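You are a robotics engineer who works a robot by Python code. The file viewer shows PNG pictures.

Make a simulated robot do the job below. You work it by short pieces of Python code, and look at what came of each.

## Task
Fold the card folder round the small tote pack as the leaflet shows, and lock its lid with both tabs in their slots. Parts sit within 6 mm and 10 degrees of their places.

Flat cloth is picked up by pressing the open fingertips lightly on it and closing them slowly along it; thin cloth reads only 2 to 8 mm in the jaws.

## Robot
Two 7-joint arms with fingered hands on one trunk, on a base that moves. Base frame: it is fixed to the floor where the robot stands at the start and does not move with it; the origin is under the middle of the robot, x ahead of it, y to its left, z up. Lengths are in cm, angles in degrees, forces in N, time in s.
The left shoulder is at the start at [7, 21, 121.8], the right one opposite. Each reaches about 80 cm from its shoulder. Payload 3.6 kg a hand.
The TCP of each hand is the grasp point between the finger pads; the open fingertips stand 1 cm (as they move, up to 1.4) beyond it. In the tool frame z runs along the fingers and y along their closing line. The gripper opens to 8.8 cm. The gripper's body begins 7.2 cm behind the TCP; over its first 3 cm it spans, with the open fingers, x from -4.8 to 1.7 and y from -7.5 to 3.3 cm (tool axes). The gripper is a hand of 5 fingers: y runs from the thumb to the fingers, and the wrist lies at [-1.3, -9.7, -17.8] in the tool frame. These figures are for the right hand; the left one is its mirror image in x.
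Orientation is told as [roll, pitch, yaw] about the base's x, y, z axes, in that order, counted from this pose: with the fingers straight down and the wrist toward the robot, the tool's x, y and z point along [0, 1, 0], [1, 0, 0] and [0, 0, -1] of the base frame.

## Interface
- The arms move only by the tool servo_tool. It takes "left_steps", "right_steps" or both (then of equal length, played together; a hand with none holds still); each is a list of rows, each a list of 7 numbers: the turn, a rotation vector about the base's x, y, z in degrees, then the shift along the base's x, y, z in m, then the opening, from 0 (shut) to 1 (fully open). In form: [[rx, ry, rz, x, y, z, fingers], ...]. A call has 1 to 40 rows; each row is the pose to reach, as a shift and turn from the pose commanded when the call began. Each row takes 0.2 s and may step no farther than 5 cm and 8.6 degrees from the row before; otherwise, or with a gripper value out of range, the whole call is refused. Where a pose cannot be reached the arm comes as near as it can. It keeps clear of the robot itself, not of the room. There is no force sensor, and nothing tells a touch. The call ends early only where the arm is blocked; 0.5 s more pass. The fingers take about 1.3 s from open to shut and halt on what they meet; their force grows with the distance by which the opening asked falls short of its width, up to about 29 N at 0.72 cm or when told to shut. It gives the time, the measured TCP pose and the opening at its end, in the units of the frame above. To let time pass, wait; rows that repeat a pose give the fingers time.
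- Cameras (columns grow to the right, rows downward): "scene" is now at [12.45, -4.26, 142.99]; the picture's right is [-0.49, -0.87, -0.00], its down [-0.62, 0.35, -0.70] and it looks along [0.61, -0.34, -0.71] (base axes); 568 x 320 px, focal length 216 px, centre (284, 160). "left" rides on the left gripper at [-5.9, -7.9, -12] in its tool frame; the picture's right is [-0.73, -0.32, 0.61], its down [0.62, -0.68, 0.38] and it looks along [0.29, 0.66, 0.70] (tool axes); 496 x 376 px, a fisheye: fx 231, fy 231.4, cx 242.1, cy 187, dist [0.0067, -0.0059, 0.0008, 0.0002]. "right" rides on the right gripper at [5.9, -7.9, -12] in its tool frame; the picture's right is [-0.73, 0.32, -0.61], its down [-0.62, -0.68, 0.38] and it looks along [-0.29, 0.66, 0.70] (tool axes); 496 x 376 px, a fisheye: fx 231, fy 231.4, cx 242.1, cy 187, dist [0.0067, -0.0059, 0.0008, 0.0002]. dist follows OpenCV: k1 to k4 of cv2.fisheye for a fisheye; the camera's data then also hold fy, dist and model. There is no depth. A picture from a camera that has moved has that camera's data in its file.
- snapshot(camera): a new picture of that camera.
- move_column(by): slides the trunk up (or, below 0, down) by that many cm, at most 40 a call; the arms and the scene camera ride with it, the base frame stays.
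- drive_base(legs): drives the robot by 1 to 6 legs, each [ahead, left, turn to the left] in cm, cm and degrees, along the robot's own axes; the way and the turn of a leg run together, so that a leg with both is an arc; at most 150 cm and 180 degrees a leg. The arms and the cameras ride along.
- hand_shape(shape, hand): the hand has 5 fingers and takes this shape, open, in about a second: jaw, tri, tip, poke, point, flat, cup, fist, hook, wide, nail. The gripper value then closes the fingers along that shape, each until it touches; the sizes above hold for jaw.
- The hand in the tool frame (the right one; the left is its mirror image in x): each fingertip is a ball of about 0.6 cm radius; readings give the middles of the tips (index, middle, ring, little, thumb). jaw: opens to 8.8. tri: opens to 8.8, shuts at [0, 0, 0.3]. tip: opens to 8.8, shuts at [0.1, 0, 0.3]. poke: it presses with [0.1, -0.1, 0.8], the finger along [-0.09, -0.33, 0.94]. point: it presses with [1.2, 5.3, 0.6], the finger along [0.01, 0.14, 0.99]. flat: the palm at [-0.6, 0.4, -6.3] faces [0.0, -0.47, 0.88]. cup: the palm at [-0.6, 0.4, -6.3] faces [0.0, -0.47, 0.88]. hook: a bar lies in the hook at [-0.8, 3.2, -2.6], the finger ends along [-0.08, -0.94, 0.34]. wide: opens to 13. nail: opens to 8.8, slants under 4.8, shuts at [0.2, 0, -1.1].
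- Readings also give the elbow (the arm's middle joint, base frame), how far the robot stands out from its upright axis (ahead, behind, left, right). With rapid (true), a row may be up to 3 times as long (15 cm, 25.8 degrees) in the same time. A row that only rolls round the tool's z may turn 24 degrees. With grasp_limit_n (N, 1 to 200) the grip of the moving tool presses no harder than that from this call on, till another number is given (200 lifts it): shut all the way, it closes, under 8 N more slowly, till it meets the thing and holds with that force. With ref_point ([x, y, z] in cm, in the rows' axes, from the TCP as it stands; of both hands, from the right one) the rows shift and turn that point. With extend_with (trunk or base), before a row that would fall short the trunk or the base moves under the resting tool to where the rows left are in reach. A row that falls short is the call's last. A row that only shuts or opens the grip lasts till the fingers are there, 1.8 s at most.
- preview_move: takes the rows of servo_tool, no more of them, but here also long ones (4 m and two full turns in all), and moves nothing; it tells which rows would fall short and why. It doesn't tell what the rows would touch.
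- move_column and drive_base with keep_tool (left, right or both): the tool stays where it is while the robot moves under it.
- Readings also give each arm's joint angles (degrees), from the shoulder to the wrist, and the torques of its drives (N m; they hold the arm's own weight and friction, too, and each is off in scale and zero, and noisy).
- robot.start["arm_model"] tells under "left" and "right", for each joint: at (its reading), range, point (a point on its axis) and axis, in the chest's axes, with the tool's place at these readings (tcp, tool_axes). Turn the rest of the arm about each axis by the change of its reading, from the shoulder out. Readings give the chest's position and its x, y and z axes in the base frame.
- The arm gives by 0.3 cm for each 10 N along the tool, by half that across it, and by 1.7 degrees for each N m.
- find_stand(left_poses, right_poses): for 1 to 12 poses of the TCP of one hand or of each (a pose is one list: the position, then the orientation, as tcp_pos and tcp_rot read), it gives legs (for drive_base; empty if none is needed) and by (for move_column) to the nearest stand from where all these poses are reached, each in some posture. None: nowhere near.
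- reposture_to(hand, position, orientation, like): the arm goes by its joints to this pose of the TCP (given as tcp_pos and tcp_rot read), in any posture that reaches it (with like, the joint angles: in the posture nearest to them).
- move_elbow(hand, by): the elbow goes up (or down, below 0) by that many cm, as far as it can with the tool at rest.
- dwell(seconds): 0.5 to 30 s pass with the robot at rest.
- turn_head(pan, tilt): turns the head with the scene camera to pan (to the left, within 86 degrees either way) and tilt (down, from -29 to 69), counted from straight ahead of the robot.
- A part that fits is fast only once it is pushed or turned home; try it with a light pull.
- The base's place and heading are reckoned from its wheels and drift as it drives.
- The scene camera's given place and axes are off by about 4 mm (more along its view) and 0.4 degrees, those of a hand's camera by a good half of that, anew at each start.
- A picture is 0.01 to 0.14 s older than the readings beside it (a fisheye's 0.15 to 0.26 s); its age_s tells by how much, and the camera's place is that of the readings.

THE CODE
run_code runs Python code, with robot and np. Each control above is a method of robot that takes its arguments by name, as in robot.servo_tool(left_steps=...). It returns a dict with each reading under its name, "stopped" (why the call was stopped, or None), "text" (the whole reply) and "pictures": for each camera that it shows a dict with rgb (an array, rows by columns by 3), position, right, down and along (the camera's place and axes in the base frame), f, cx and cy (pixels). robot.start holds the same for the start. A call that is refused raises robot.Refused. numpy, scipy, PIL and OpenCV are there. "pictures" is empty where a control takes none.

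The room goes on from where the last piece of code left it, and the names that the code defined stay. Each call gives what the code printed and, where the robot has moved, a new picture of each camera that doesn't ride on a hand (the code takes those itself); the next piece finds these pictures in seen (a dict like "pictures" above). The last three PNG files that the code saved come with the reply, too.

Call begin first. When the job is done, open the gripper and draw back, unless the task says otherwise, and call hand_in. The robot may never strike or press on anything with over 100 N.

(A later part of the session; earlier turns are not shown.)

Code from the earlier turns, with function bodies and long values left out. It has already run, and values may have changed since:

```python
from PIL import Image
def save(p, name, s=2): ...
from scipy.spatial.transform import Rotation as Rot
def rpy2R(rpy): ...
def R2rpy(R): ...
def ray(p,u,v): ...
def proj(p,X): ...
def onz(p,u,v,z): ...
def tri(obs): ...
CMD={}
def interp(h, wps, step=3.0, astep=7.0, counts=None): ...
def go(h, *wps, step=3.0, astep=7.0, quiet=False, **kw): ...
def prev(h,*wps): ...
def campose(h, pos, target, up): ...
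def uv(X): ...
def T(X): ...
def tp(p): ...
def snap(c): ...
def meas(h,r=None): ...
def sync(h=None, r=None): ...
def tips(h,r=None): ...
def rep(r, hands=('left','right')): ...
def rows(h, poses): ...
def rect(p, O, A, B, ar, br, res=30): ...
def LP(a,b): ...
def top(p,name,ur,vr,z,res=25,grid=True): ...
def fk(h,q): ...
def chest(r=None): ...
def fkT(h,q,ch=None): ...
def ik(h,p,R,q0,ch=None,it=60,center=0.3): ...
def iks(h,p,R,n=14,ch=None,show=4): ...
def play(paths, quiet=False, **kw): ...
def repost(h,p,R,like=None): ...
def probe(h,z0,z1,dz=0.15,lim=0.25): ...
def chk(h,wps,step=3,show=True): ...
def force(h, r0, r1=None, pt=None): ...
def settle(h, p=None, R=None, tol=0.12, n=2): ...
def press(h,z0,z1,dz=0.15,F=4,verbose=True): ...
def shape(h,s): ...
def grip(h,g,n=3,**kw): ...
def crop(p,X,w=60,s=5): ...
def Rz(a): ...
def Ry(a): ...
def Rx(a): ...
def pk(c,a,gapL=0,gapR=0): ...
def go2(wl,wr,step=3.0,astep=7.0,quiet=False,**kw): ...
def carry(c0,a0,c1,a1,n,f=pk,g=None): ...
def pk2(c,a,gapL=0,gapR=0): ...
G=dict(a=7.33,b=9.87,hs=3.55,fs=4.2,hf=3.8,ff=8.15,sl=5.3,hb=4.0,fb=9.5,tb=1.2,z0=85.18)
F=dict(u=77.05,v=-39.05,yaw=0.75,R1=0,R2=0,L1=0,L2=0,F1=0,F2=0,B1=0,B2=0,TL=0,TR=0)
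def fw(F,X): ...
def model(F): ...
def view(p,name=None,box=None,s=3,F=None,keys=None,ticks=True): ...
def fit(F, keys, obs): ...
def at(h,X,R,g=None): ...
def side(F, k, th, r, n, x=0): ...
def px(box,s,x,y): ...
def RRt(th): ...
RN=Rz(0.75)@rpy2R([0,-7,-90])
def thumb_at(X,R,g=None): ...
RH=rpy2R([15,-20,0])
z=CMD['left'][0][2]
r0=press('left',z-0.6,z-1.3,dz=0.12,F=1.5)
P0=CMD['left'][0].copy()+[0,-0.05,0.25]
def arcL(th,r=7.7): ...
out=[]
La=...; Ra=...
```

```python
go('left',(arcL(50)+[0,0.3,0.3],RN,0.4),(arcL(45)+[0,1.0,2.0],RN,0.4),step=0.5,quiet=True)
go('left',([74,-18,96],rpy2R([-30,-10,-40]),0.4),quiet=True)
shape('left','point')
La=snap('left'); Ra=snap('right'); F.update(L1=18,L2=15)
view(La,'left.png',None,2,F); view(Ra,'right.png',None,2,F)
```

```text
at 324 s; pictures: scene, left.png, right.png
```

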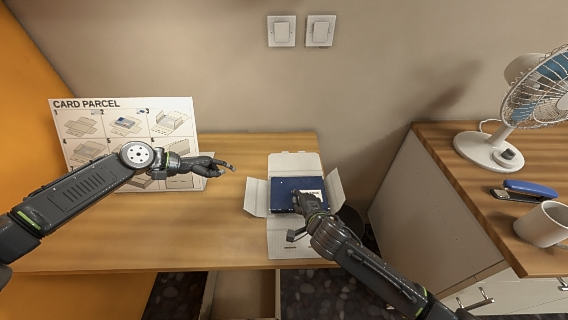

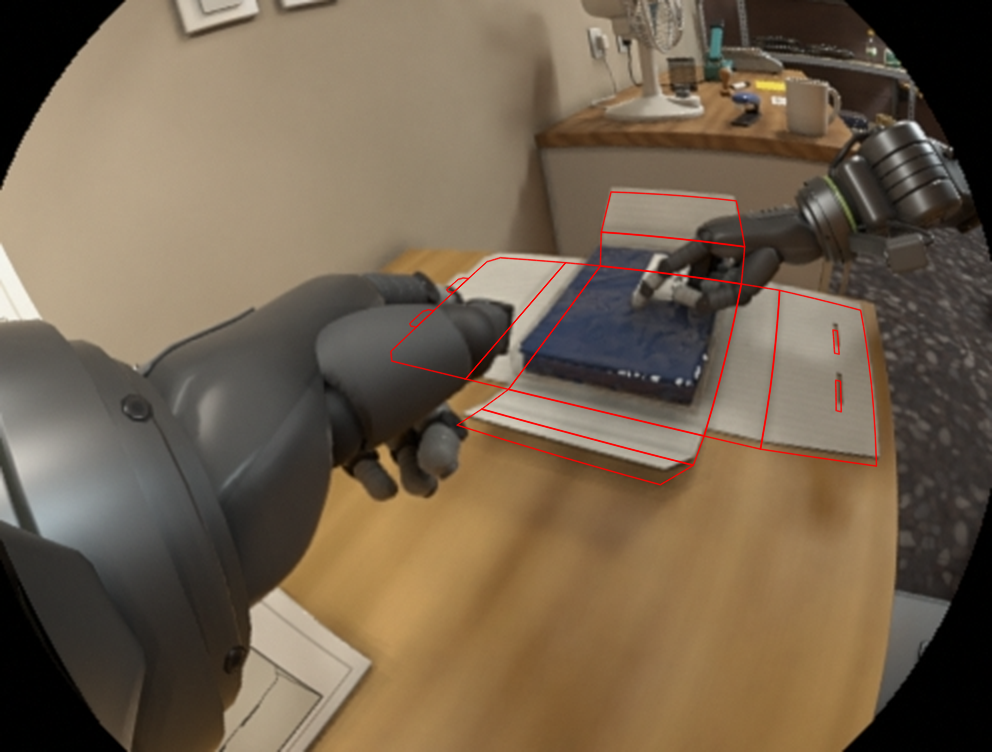

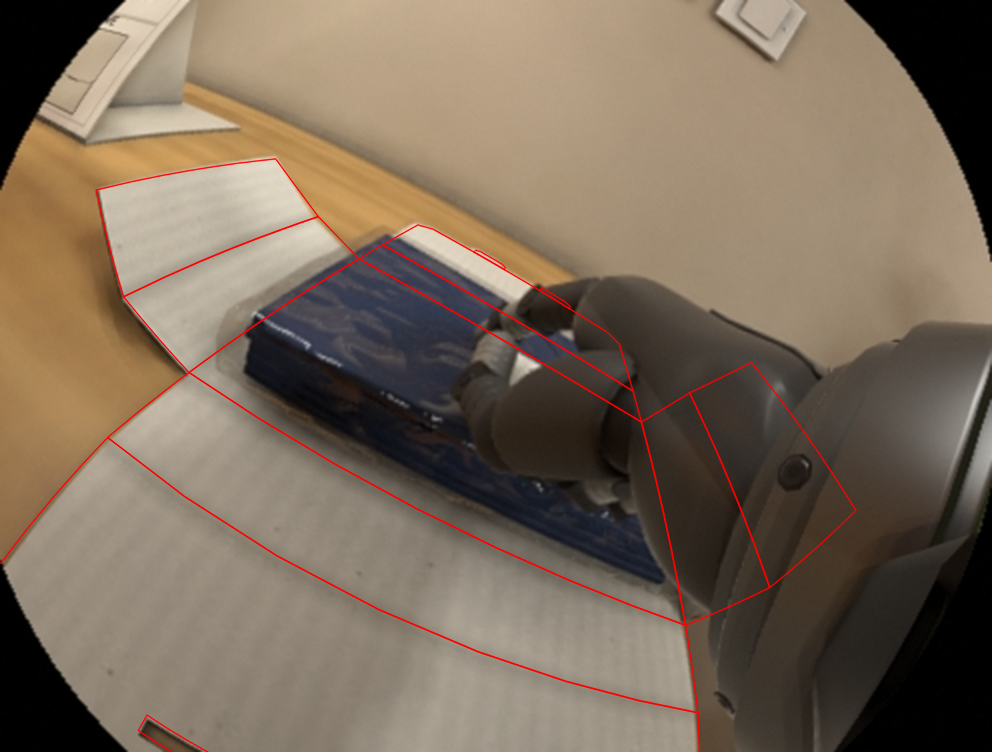

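```python
def flap(F,k,a1,a2,d,n=0.7,x=0):
    o,hw,h={'R':([0,-1,0],G['b'],G['hs']),'L':([0,1,0],G['b'],G['hs']),'F':([-1,0,0],G['a'],G['hf']),'B':([1,0,0],G['a'],G['hb'])}[k]
    o=np.array(o,float); Z=np.array([0,0,1.]); t=np.radians(a1); t2=np.radians(a1+a2)
    al=np.array([1.,0,0]) if k in 'RL' else np.array([0,1.,0])
    return fw(F,o*hw+al*x+h*(o*np.cos(t)+Z*np.sin(t))+d*(o*np.cos(t2)+Z*np.sin(t2))+n*(o*np.sin(t2)-Z*np.cos(t2)))
def RLt(lean): return Rx(-lean)@rpy2R([0,0,-22])
Wl=[at('left',[76.7,-21,92],RLt(38)),at('left',[76.7,-22.3,87.6],RLt(38))]
Wf=[at('left',flap(F,'L',a1,a2,d,n),RLt(38)) for a1,a2,d,n in [(20,16,3.6,0.9),(30,22,3.3,0.75),(42,28,3.2,0.7),(55,30,3.2,0.7),(70,31,3.2,0.7),(85,31,3.2,0.7),(95,31,3.2,0.7),(104,33,3.2,0.7)]]
chk('left',Wl+Wf,show=False); a=prev('left',*Wl,*Wf)
if 'every row' in a['text']:
    go('left',*Wl,quiet=True); settle('left'); print(tips('left'))
    go('left',*Wf,step=0.8); robot.dwell(seconds=1)
    La=snap('left'); Ra=snap('right'); F1=dict(F,L1=102,L2=33)
    view(La,'left.png',None,2,F1,['Lw','Lf']); view(Ra,'right.png',None,2,F1,['Lw','Lf'])
```

```text
every row is in reach
left fingertips at the last pose, as now bent (base frame): [[58.3, -60.3, 91.6], [56.2, -52.9, 92.6], [56.8, -51.9, 91.9], [57.5, -51.2, 91.7], [56.7, -57.6, 92.9]]
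[[ 76.62 -22.41  87.59]
 [ 71.94 -16.28  88.89]
 [ 72.32 -14.92  88.48]
 [ 72.5  -13.91  88.1 ]
 [ 73.96 -20.31  88.98]]
t=331.5 stopped=None chestz=122.8
  left pos [ 71.79 -31.12  89.51] rpy [-36.1 -13.  -17.6] gap 8.07 | err [-0.41  0.15 -0.07] 0.4deg | q [33.4, 46.0, -59.8, 107.0, 47.4, -25.9, 45.5] elbow [ 44.   5. 104.]
at 333 s; pictures: scene, left.png, right.png
```

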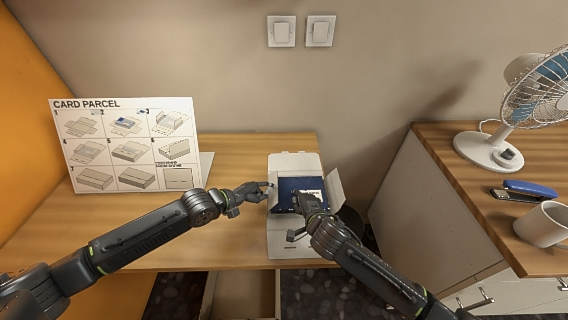

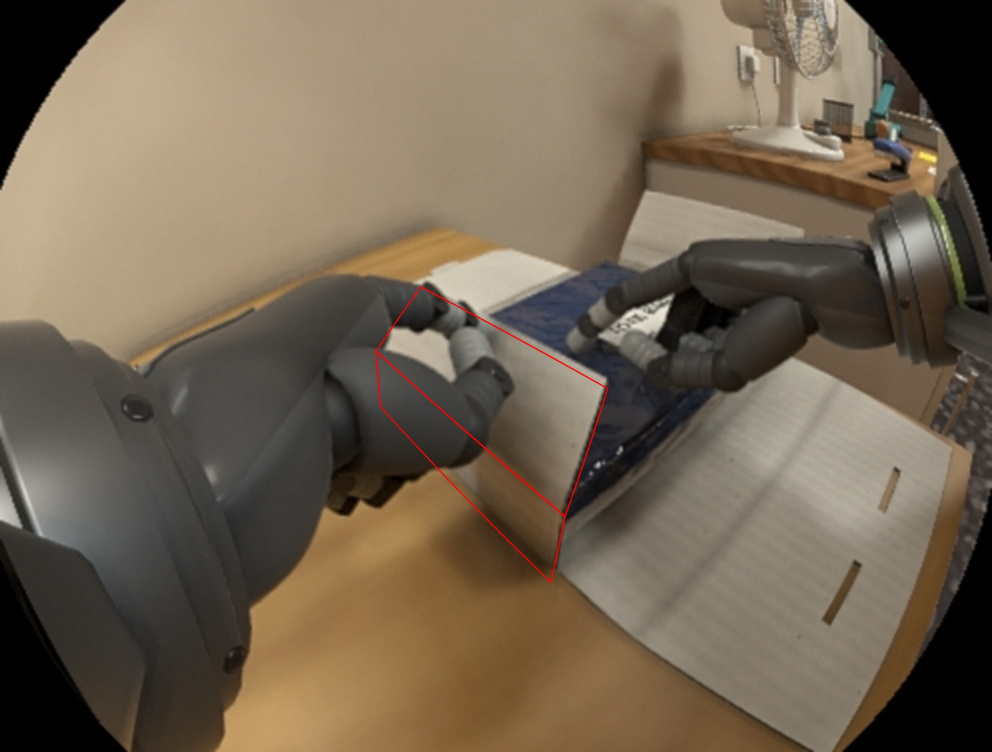

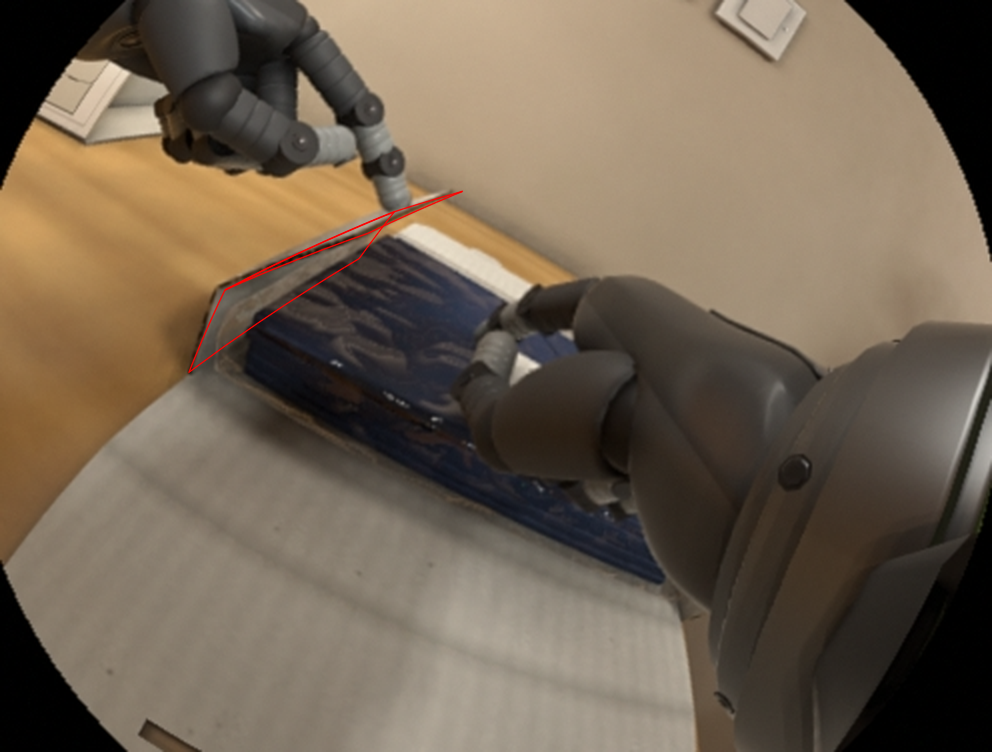

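```python
Wf=[at('left',flap(F,'L',a1,a2,d,0.7),RLt(l)) for a1,a2,d,l in [(105,42,3.2,37),(104,55,3.1,34),(98,72,3.0,31),(89,90,2.9,28),(80,106,2.8,25)]]
go('left',*Wf,step=0.5); robot.dwell(seconds=3)
Ra=snap('right'); F1=dict(F,L1=80,L2=106); bx=(60,60,300,240); A=view(Ra,None,bx,4,F1,['Lw','Lf'])
Wf=[at('left',flap(F,'L',a1,a2,d,n),RLt(l)) for a1,a2,d,n,l in [(78,95,2.8,0.7,25),(75,82,2.9,0.7,25),(72,70,3,0.8,25),(70,55,3,1.5,25)]]
go('left',*Wf,step=0.6,quiet=True)
Rb=snap('right'); F1=dict(F,L1=72,L2=76); B=view(Rb,None,bx,4,F1,['Lw','Lf'])
Image.fromarray(np.vstack([A,B])).save('a.png')
```

```text
t=334.8 stopped=None chestz=122.8
  left pos [ 71.87 -30.46  88.01] rpy [-23.6  -9.3 -19.9] gap 0.01 | err [-0.32  0.    0.09] 0.3deg | q [34.7, 43.4, -59.7, 108.6, 37.7, -39.9, 47.5] elbow [ 45.   4. 104.]
at 340 s; pictures: scene, a.png
```

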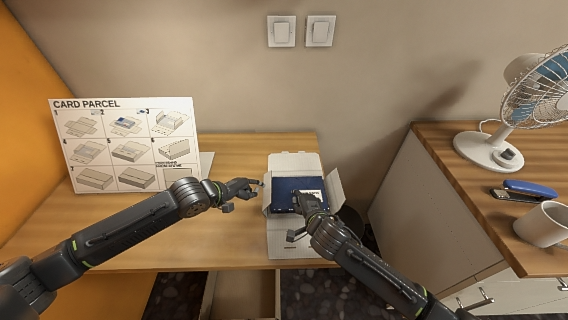

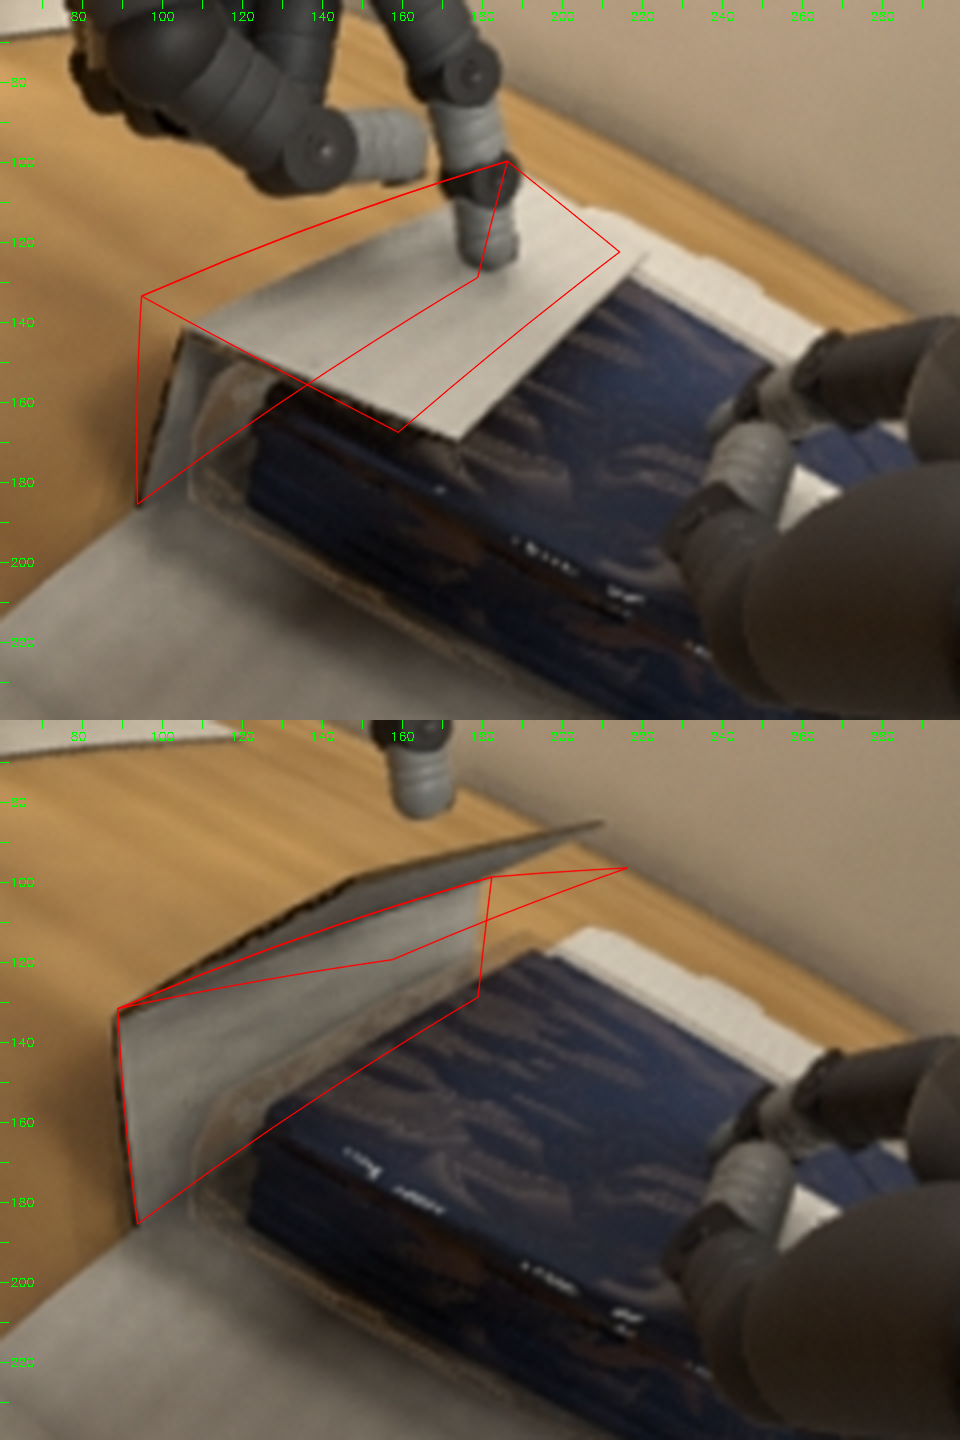

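```python
Fa=fit(F1,['L1','L2'],[(Ra,'Lf',0,*px(bx,4,183,328)),(Ra,'Lf',1,*px(bx,4,457,441)),(Ra,'Lf',2,*px(bx,4,646,256))])
Fb=fit(F1,['L1','L2'],[(Rb,'Lf',0,*px(bx,4,114,1016-720)),(Rb,'Lf',1,*px(bx,4,354,877-720)),(Rb,'Lf',2,*px(bx,4,604,822-720))])
F.update(L1=Fb['L1'],L2=Fb['L2'])
```

```text
{'L1': 93.77, 'L2': 88.29} res [ 0.1 -2.3 -0.1  0.5  1.8  0.2]
{'L1': 68.51, 'L2': 63.72} res [-1.7 -2.3  0.6 -0.7  1.4  0.3]
at 340 s; pictures: none, as the robot has not moved
```

```python
go('left',at('left',[76,-28,99],RLt(20)),quiet=True); shape('left','poke')
go('right',at('right',[76.6,-39.5,92],RH),at('right',[75,-44,100],RH),at('right',[76,-56,98],Rx(38)@rpy2R([0,0,22])),quiet=True)
RL=rpy2R([-10,-10,-25])
go('left',at('left',[76.7,-40.5,97],RL),at('left',[76.7,-40.5,90],RL),quiet=True); settle('left')
z=CMD['left'][0][2]-(tips('left')[0][2]-88.6); rl0=press('left',z+0.4,z-0.9,dz=0.2,F=6,verbose=False); print(force('left',rl0),tips('left')[0])
def RRl(lean): return Rx(lean)@rpy2R([0,0,22])
W0=[at('right',flap(F,'R',69,2,3.3,2.0),RRl(38))]
Wf=[at('right',flap(F,'R',a1,a2,d,0.7),RRl(l)) for a1,a2,d,l in [(72,5,3.3,38),(88,12,3.3,38),(102,18,3.3,38),(104,30,3.3,38),(105,42,3.3,37),(104,55,3.2,34),(98,72,3.1,31),(89,90,3.0,28),(80,108,2.9,25)]]
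chk('right',W0+Wf,show=False); a=prev('right',*W0,*Wf)
if 'every row' in a['text']:
    go('right',*W0,quiet=True); settle('right'); print(tips('right')[0],flap(F,'R',69,2,3.3,2.0))
    go('right',*Wf,step=0.6)
    La=snap('left'); Ra=snap('right'); F1=dict(F,R1=92,R2=92)
    view(La,'left.png',None,2,F1,['Rw','Rf']); view(Ra,'right.png',None,2,F1,['Rw','Rf'])
```

```text
[-1.15  1.4   8.24] [ 76.8  -40.57  88.56]
every row is in reach
right fingertips at the last pose, as now bent (base frame): [[52.6, -73.6, 89.1], [46.2, -77.1, 91.8], [45.8, -78.4, 91.7], [45.8, -79.5, 91.5], [49.7, -74.1, 90.9]]
[ 76.82 -54.85  91.14] [ 76.82 -54.91  90.96]
t=362.5 stopped=None chestz=122.8
  right pos [ 72.24 -50.89  87.77] rpy [23.5 -9.2 20.3] gap 0.0 | err [-0.13  0.14 -0.04] 0.3deg | q [27.2, 52.0, -48.7, 106.4, 57.8, -35.4, 25.3] elbow [ 40. -80. 106.]
at 363 s; pictures: scene, left.png, right.png
```

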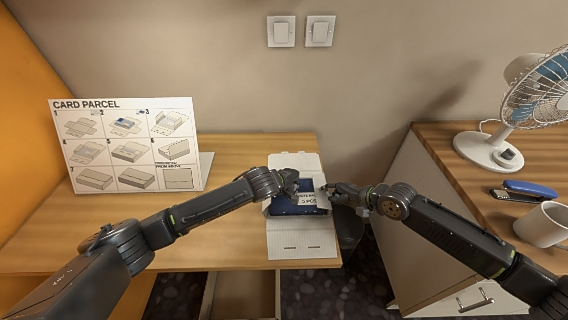

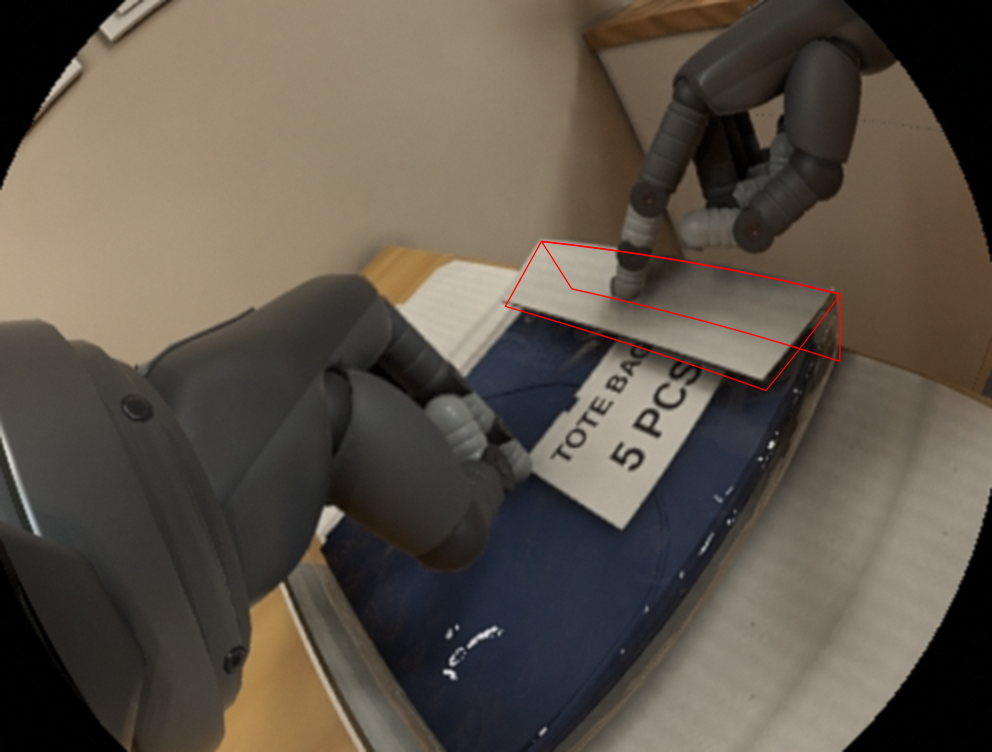

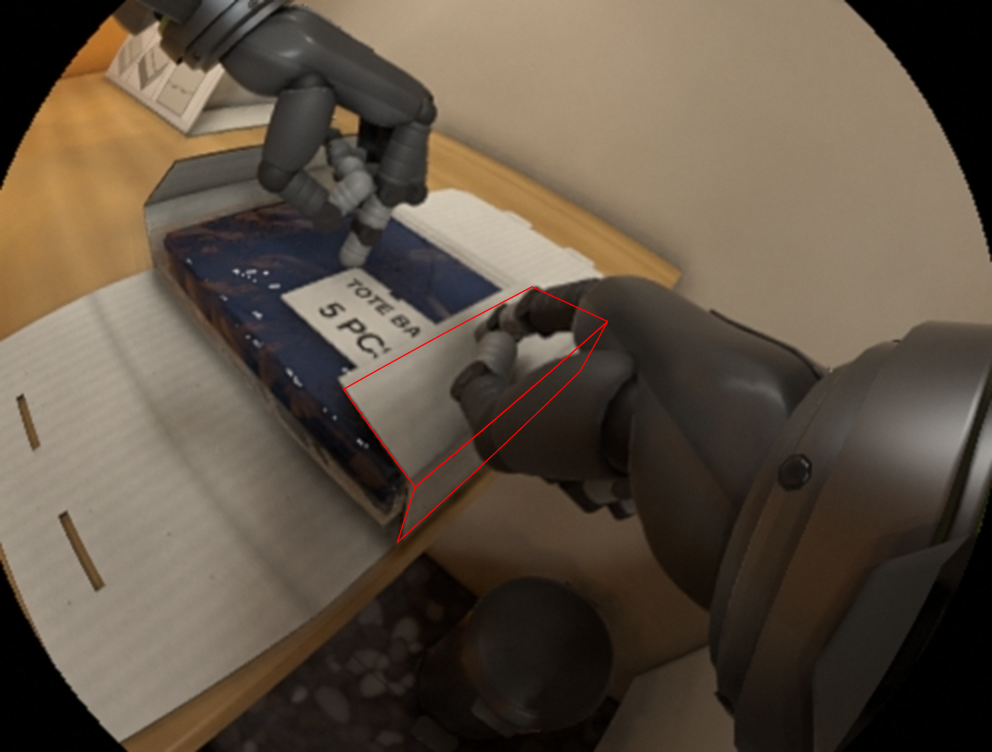

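```python
go('right',(CMD['right'][0]+[0,-0.1,-0.45],None,None),step=0.2,quiet=True); robot.dwell(seconds=20)
Ra=snap('right'); La=snap('left'); bx=(130,120,330,300); A=view(Ra,None,bx,4,dict(F,R1=92,R2=95),['Rw','Rf'])
Wf=[at('right',flap(F,'R',a1,a2,d,n),RRl(l)) for a1,a2,d,n,l in [(78,95,2.8,0.7,25),(75,82,2.9,0.7,25),(72,70,3,0.8,25),(68,50,3,2.0,25)]]
go('right',*Wf,step=0.6,quiet=True)
Rb=snap('right'); Lb=snap('left'); F1=dict(F,R1=69,R2=68); bx2=(100,130,300,310); B=view(Rb,None,bx2,4,F1,['Rw','Rf'])
Image.fromarray(np.hstack([A,B])).save('a.png'); view(Lb,'left.png',(230,60,460,220),4,F1,['Rw','Rf']);
```

```text
at 387 s; pictures: scene, a.png, left.png
```

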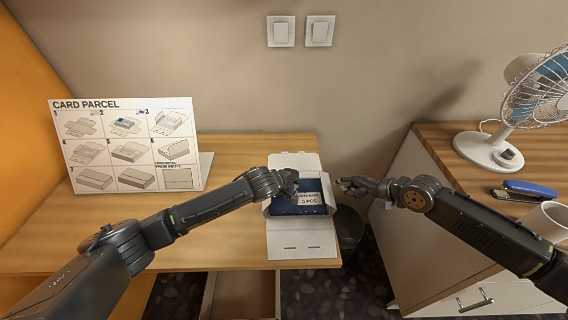

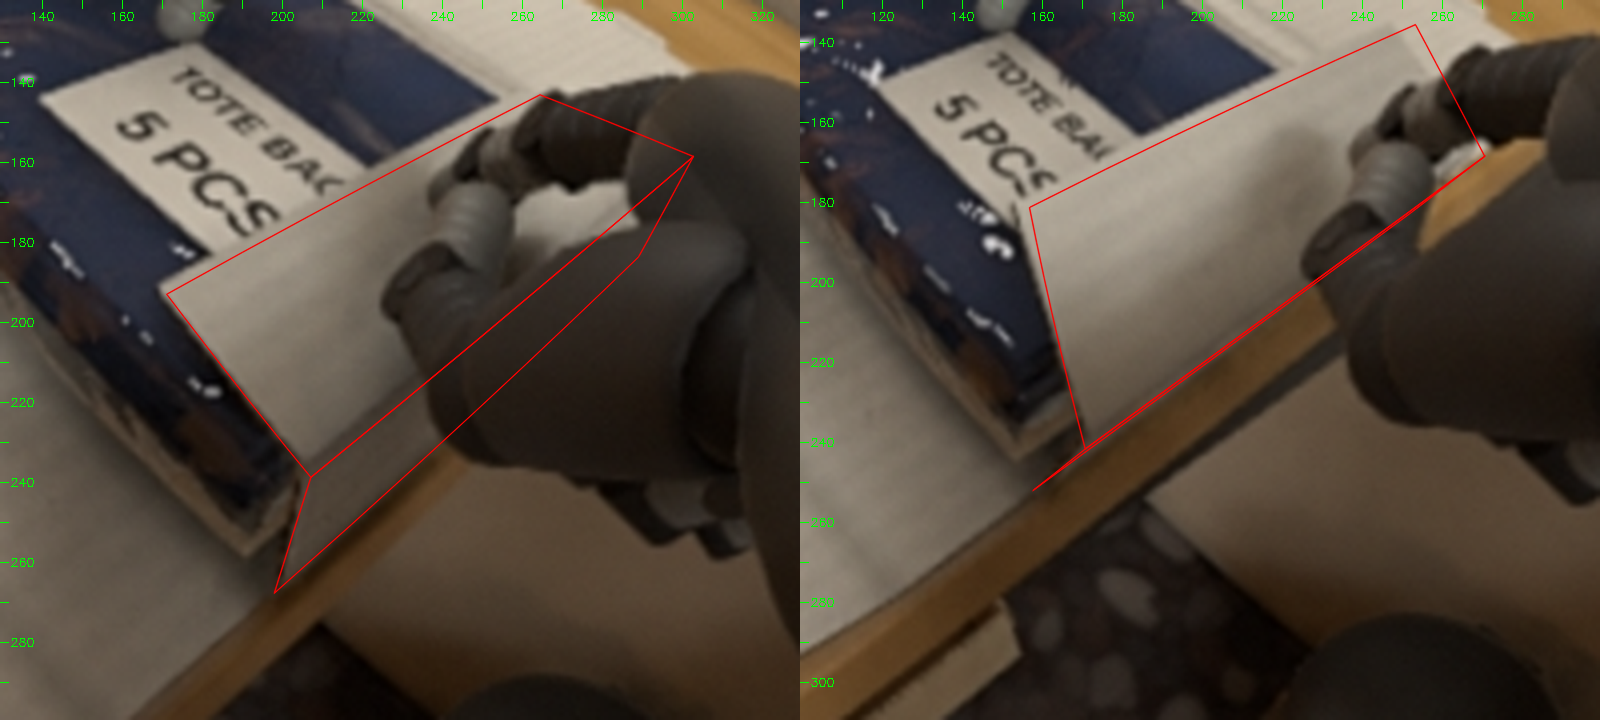

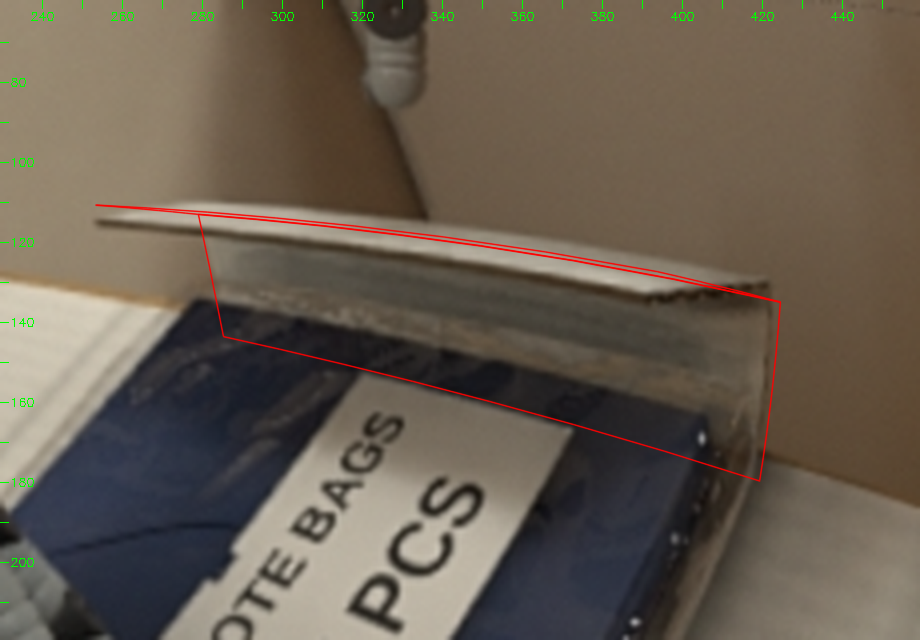

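```python
F.update(R1=70,R2=72)
go('left',at('left',[76.7,-40.5,96],RL),([76.7,-27,98],rpy2R([-20,0,0]),1),quiet=True)
go('right',([76.7,-55,96],rpy2R([20,0,0]),1),quiet=True)
shape('left','tip'); shape('right','tip')
def pk3(c,a,gapL=0,gapR=0):
    Rr=Rz(a)@rpy2R([22,0,0]); pr=np.array(c)+Rz(a)@[0,-(10.17+gapR),0]-Rr@[0,-0.1,0.25]
    Rl=Rz(a)@rpy2R([-22,0,0]); pl=np.array(c)+Rz(a)@[0,(10.17+gapL),0]-Rl@[0,-0.1,0.25]
    return (pl,Rl,0.9),(pr,Rr,0.9)
C0=np.array([F['u'],F['v'],87.35]); A0=F['yaw']; C1=np.array([70.5,-43.2,87.35])
seq=[pk3(C0+[0,0,5],A0,3,3),pk3(C0,A0,2.5,2.5),pk3(C0,A0),pk3(C1,A0)]
a=prev('left',*[x[0] for x in seq]); b=prev('right',*[x[1] for x in seq])
if 'every row' in a['text'] and 'every row' in b['text']:
    go2([seq[0][0],seq[1][0]],[seq[0][1],seq[1][1]],step=2,quiet=True); settle('left'); settle('right')
    s=pk3(C0,A0,2.2,2.2); r0=go2([s[0]],[s[1]],quiet=True)
    s=pk3(C0,A0,0.5,0.5); go2([s[0]],[s[1]],step=0.5,quiet=True)
    for g in np.arange(0.3,-0.8,-0.15):
        s=pk3(C0,A0,g,g); r=go2([s[0]],[s[1]],quiet=True)
        fl,fr=force('left',r0),force('right',r0)
        print('g %.2f'%g,fl,fr,tips('left')[[0,4]].ravel(),tips('right')[[0,4]].ravel())
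        if (fl[1]-fr[1])/2>5.5: break
    GQ=g
    view(snap('right'),'right.png',None,2,dict(F,L1=100,R1=100))
```

```text
every row is in reach
left fingertips at the last pose, as now bent (base frame): [[57.4, -59.2, 87.2], [53.4, -55.1, 90.7], [53.7, -53.6, 91.0], [54.0, -52.6, 91.1], [48.1, -55.5, 87.3]]
every row is in reach
right fingertips at the last pose, as now bent (base frame): [[49.4, -77.7, 87.3], [44.0, -78.1, 91.0], [43.2, -79.4, 91.0], [42.7, -80.3, 91.2], [40.4, -74.3, 87.4]]
g 0.30 [0.35 1.38 0.37] [-1.04 -1.71  0.93] [ 80.69 -30.24  87.11  71.84 -30.28  87.27] [ 81.22 -51.09  87.35  72.14 -51.24  87.47]
g 0.15 [ 0.4   1.79 -0.22] [-0.98 -1.74 -0.03] [ 80.35 -30.29  87.15  71.83 -30.37  87.3 ] [ 81.2  -51.04  87.28  72.12 -51.2   87.4 ]
g 0.00 [ 0.81  2.68 -0.84] [-2.04 -3.45  1.46] [ 80.53 -30.47  87.26  71.94 -30.48  87.31] [ 81.2  -50.91  87.44  72.19 -51.1   87.59]
g -0.15 [ 0.44  5.16 -0.49] [-2.68 -6.32  3.22] [ 80.6  -30.53  86.9   71.81 -30.56  87.18] [ 81.2  -50.97  87.43  72.31 -51.06  87.47]
at 405 s; pictures: scene, right.png
```

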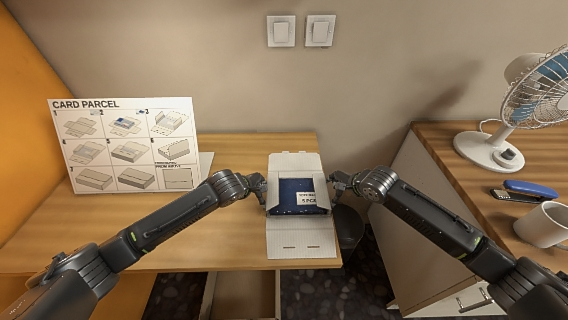

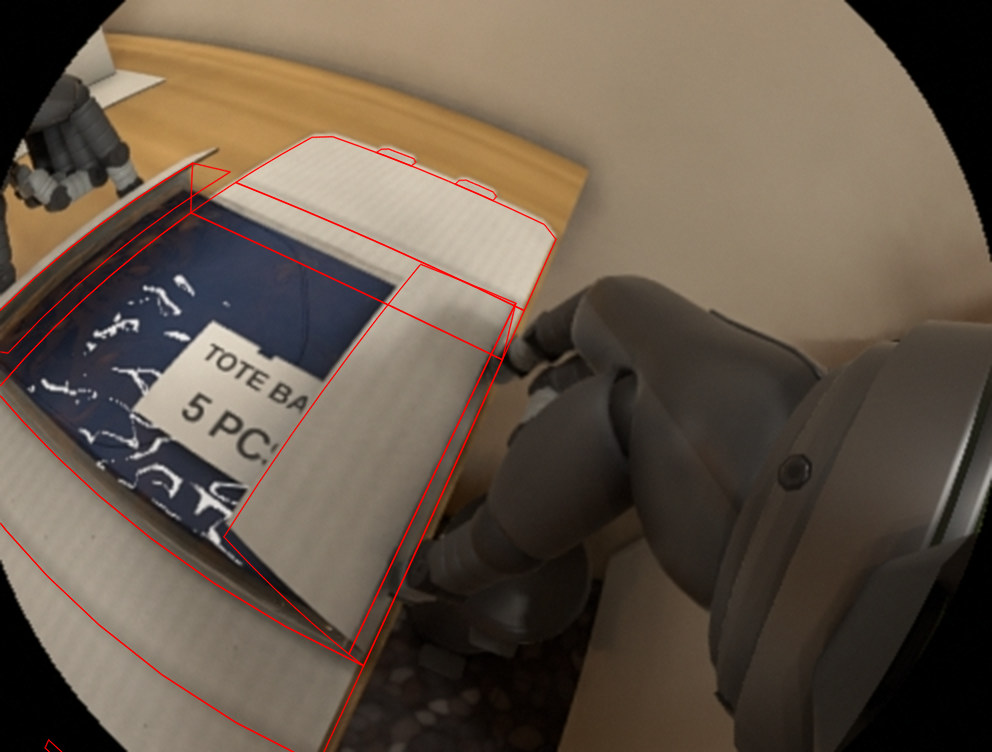

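```python
GQ=-0.25
carry(C0,A0,C1+[0,0,0.1],A0,12,f=pk3)
s=pk3(C1,A0,2.3,2.3); go2([s[0]],[s[1]],step=0.5,quiet=True)
s=pk3(C1+[2,0,8],A0,3,3); go2([s[0]],[s[1]],step=2,quiet=True)
F.update(u=70.5,v=-43.2)
La=snap('left'); Ra=snap('right'); view(La,'left.png',None,3,F); view(Ra,'right.png',None,3,F);
```

```text
t=407.6 stopped=None chestz=122.9
  left pos [ 70.3  -32.83  87.45] rpy [-22.1   0.2   1.1] gap 7.67 | err [-0.17  0.36 -0.23] 0.5deg | q [32.9, 34.7, -60.1, 113.9, 18.9, -65.5, 76.0] elbow [ 46.  -0. 101.]
  right pos [ 70.59 -53.59  87.9 ] rpy [21.5  0.   0.1] gap 7.29 | err [-0.14 -0.38  0.22] 0.8deg | q [23.1, 53.3, -45.0, 115.6, 35.8, -52.0, 59.3] elbow [ 39. -81. 105.]
at 411 s; pictures: scene, left.png, right.png
```

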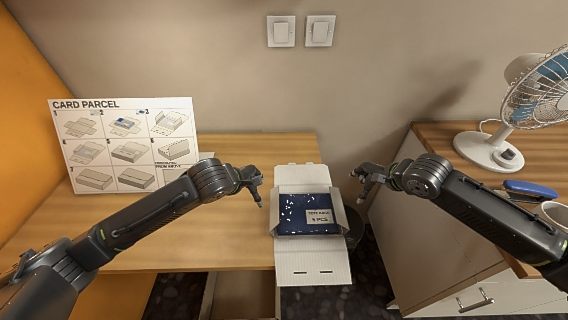

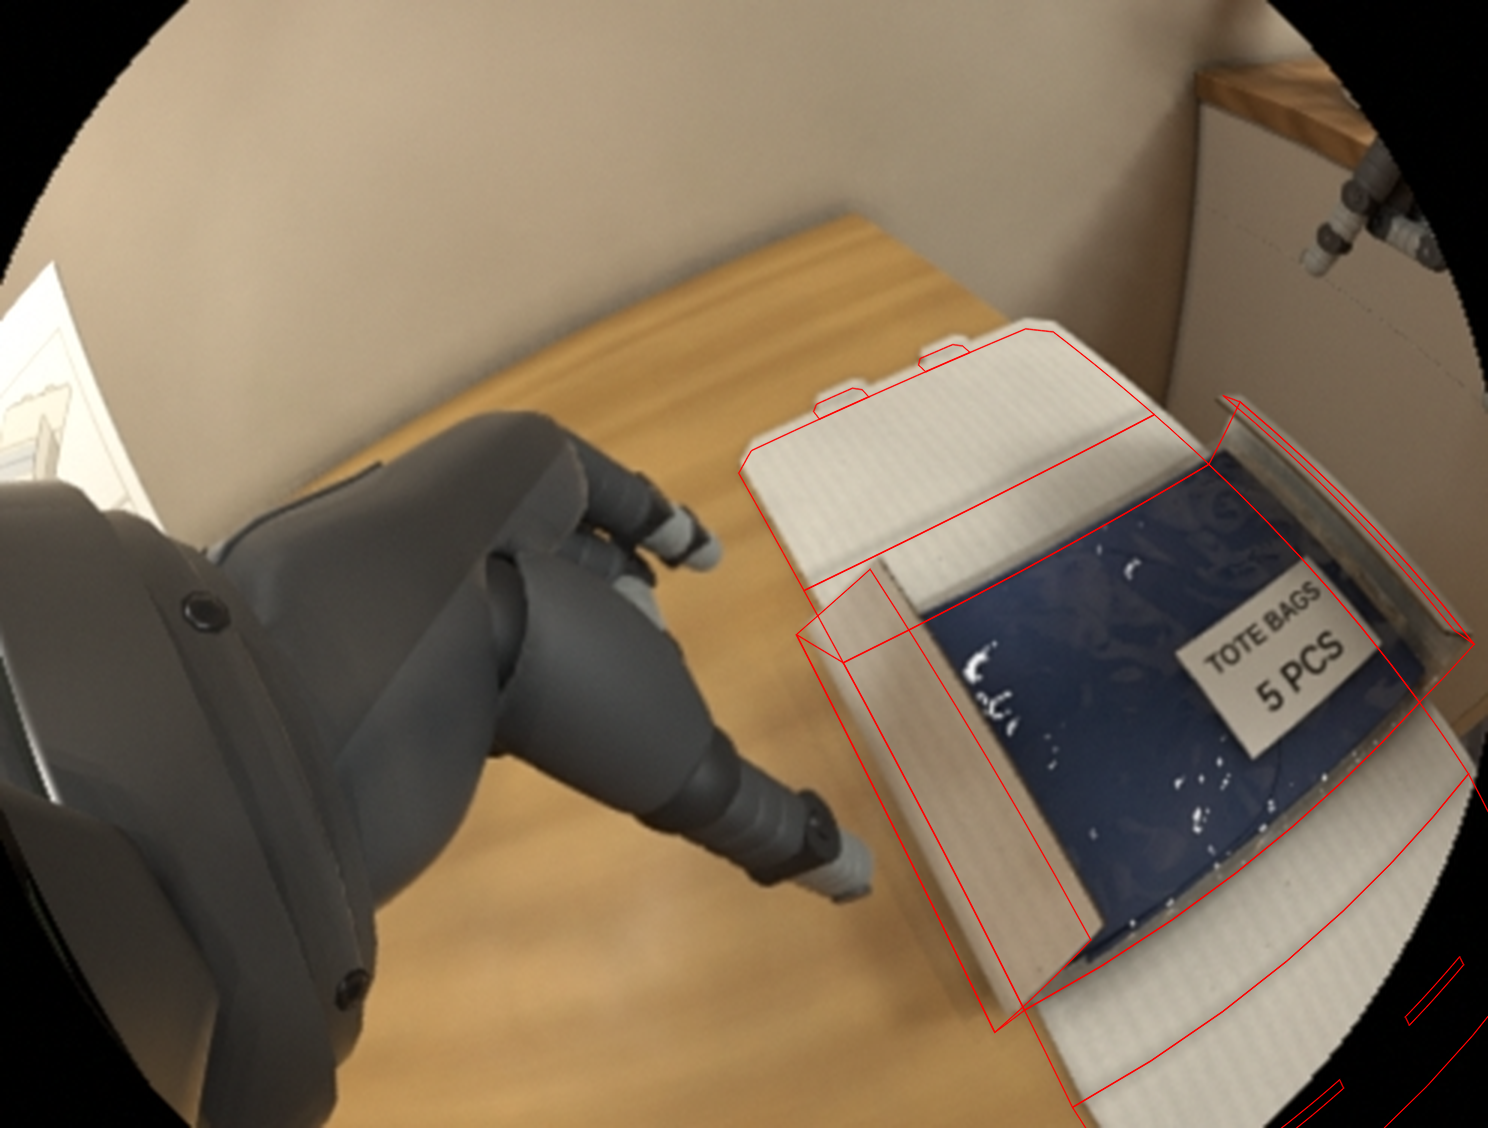

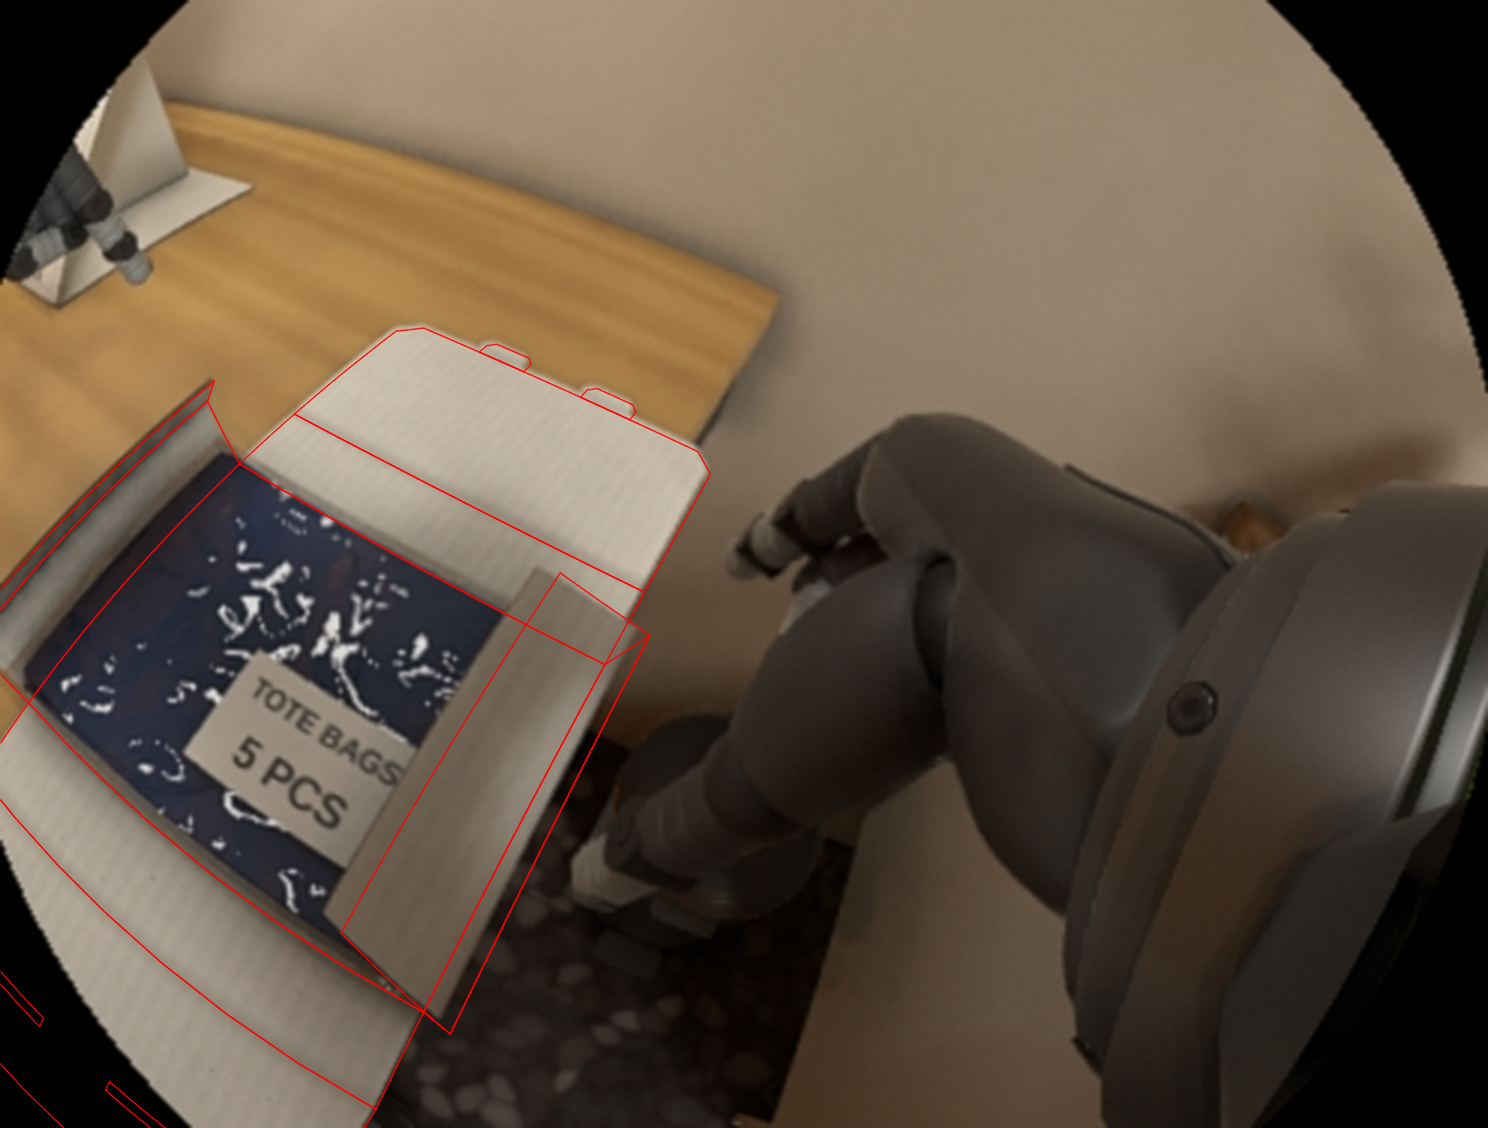

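```python
def snap(c):
    p=tp(robot.snapshot(camera=c)['pictures'][c])
    if c=='left': p['cx']+=1.0; p['cy']-=2.2
    if c=='scene': p['cx']-=0.5; p['cy']-=1.0
    return p
La['cx']+=1; La['cy']-=2.2
B0=(0,0,496,376)
obs=[(La,'Bf',2,*px(B0,3,751,438)),(La,'Bf',3,*px(B0,3,1027,318)),(La,'Lf',1,*px(B0,3,1102,925)),(La,'Lf',2,*px(B0,3,881,561)),(La,'Lf',0,*px(B0,3,1012,1020)),(La,'Rf',1,*px(B0,3,1445,634)),(La,'Rf',2,*px(B0,3,1217,397)),
     (Ra,'Bf',2,*px(B0,3,422,323)),(Ra,'Bf',3,*px(B0,3,698,448)),(Ra,'Rf',1,*px(B0,3,325,914)),(Ra,'Rf',2,*px(B0,3,540,567)),(Ra,'Rf',0,*px(B0,3,438,1019)),(Ra,'Lf',2,*px(B0,3,213,380)),(Ra,'base',1,*px(B0,3,424,1011))]
F=fit(F,['u','v','yaw','L1','L2','R1','R2'],obs)
def dirR(h,d,twist,axis=np.array([0.01,0.14,0.99])):
    # point the index along d; twist 0 keeps the turn from the straight-down pose smallest
    d=np.array(d,float); d/=np.linalg.norm(d); R=rpy2R([0,0,twist]); a=R@axis/np.linalg.norm(axis)
    c=np.cross(a,d); return Rot.from_rotvec(c/np.linalg.norm(c)*np.arccos(a@d)).as_matrix()@R
go('right',([66,-60,100],rpy2R([25,0,10]),1),quiet=True); shape('right','point')
for d in ([0.5,0.63,-0.55],[0.3,0.78,-0.55]):
  for tw in (20,45,70):
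    R=dirR('right',d,tw); print(d,tw,np.round(R2rpy(R)))
    for X in ([52.3,-49,83.8],[62,-47,93]): iks('right',at('right',X,R)[0],R,n=6,show=2)
```

```text
{'u': 70.55, 'v': -43.23, 'yaw': 1.02, 'L1': 72.86, 'L2': 58.59, 'R1': 77.91, 'R2': 69.39} res [ 0.5  2.  -0.3  1.1  0.8  0.3 -1.  -1.4 -1.1  0.  -0.2 -0.2 -1.6 -0.1  0.1  1.4 -0.4  0.4 -0.7  1.1  0.5 -0.9 -0.1  1.4  1.2 -0.1  0.8 -0.2]
[0.5, 0.63, -0.55] 20 [ 31. -39.  12.]
   q [-45.   2.  12. 111. 110. -49. -89.] margin 21 elbow [ 10. -59.  99.] wrist [ 35. -64.  85.]
   q [ -38.   48.  -29.  111. -150.  -27. -168.] margin 4 elbow [ 18. -79. 105.] wrist [ 35. -64.  85.]
   q [168. 118. 137. 126.  91.  21. -31.] margin 2 elbow [ 28. -83. 107.] wrist [ 44. -62.  95.]
   q [168. 118. 137. 126. -89. -21. 149.] margin 2 elbow [ 28. -83. 107.] wrist [ 44. -62.  95.]
[0.5, 0.63, -0.55] 45 [  7. -47.  42.]
   q [162. 119. 131. 106.  33.  37.  -2.] margin 8 elbow [ 26. -83. 106.] wrist [ 38. -68.  85.]
   q [ 170.  116.  119.  106. -138.  -40.  172.] margin 0 elbow [ 28. -84. 107.] wrist [ 38. -68.  85.]
   q [-26.  15.   7. 119.  96. -48. -76.] margin 25 elbow [ 19. -65.  95.] wrist [ 48. -66.  94.]
   q [ -12.   61.  -35.  119. -153.  -16. -165.] margin 7 elbow [ 28. -83. 107.] wrist [ 48. -66.  94.]
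[0.5, 0.63, -0.55] 70 [-20. -45.  75.]
   q [166. 117. 134. 104.  11.  37.   3.] margin 4 elbow [ 27. -83. 107.] wrist [ 43. -70.  86.]
   q [  57.   70. -111.  113.   52.   34.  -14.] margin 31 elbow [ 40. -85. 115.] wrist [ 52. -68.  95.]
   q [-19.  26.   3. 113. 105. -53. -95.] margin 28 elbow [ 23. -71.  96.] wrist [ 52. -68.  95.]
[0.3, 0.78, -0.55] 20 [ 43. -30.  14.]
   q [ -13.   63.  -36.  123. -137.   -8. -147.] margin 21 elbow [ 28. -84. 108.] wrist [ 47. -65.  96.]
[0.3, 0.78, -0.55] 45 [ 26. -43.  37.]
   q [160. 121. 139. 102.   6.  37.  37.] margin 8 elbow [ 26. -82. 106.] wrist [ 41. -70.  85.]
   q [ 12.  68. -60. 113.  24.  24.  38.] margin 31 elbow [ 34. -85. 110.] wrist [ 51. -68.  94.]
   q [  62.   68. -120.  113.   60.   37.   10.] margin 27 elbow [ 41. -85. 115.] wrist [ 51. -68.  94.]
[0.3, 0.78, -0.55] 70 [ -1. -49.  70.]
   q [ 48.  68. -97. 104.  25.  38.  24.] margin 40 elbow [ 40. -84. 113.] wrist [ 56. -70.  94.]
   q [-12.  31.  -3. 104. 115. -59. -89.] margin 22 elbow [ 27. -73.  97.] wrist [ 56. -70.  94.]
at 414 s; pictures: scene
```

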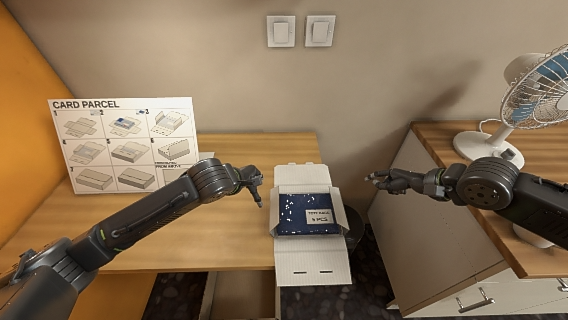

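```python
RL=rpy2R([0,-8,-75])
go('left',([72,-32,100],rpy2R([-10,-5,-40]),1),quiet=True); shape('left','poke')
Wl=[at('left',[74.8,-43,97],RL),at('left',[74.8,-43,90],RL)]
RF=dirR('right',[0.38,0.74,-0.55],45)
Wr=[at('right',[54,-58,94],RF),at('right',[49,-51,87],RF),at('right',[49.3,-50,83.7],RF)]
Wf=[at('right',side(F,'F',th,10.9-2.0*min(1,th/50),1.45-0.7*min(1,th/45),x=-5.5),RF) for th in (0,15,30,45,60,75)]
a=prev('left',*Wl); b=prev('right',*Wr,*Wf)
if 'every row' in a['text'] and 'every row' in b['text']:
    go('left',*Wl); settle('left')
    z=CMD['left'][0][2]-(tips('left')[0][2]-88.6); rl0=press('left',z+0.4,z-0.9,dz=0.2,F=7,verbose=False); print(force('left',rl0),tips('left')[0])
    go('right',*Wr); settle('right'); print(tips('right'))
    view(snap('right'),'right.png',None,2,F); view(snap('left'),'left.png',None,2,F)
```

```text
every row is in reach
left fingertips at the last pose, as now bent (base frame): [[52.6, -68.7, 89.8], [53.7, -67.4, 93.8], [55.2, -67.2, 94.2], [56.3, -67.2, 94.6], [52.0, -67.6, 93.3]]
every row is in reach
right fingertips at the last pose, as now bent (base frame): [[37.1, -68.1, 93.8], [31.5, -73.2, 92.5], [31.7, -74.6, 92.2], [32.0, -75.6, 92.2], [33.9, -69.4, 93.5]]
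t=421.2 stopped=None chestz=123.0
  left pos [ 74.77 -43.01  90.18] rpy [ -0.5  -7.7 -74.9] gap 0.0 | err [-0.16 -0.08 -0.02] 0.6deg | q [55.0, 19.3, -68.8, 82.9, 73.1, -51.0, -23.5] elbow [ 55.  -8. 107.]
[ 0.87 -0.42  7.9 ] [ 74.82 -43.25  88.64]
t=429.1 stopped=None chestz=122.9
  right pos [ 47.22 -52.95  79.95] rpy [ 19.9 -45.2  38.4] gap 8.06 | err [-0.09  0.01  0.12] 0.4deg | q [-2.8, 67.7, -72.2, 104.7, 37.9, 45.5, 3.6] elbow [ 29. -85. 109.]
[[ 49.16 -50.06  83.78]
 [ 46.03 -56.94  82.39]
 [ 46.69 -58.07  82.19]
 [ 47.35 -58.95  82.17]
 [ 46.81 -52.45  83.3 ]]
at 430 s; pictures: scene, right.png, left.png
```

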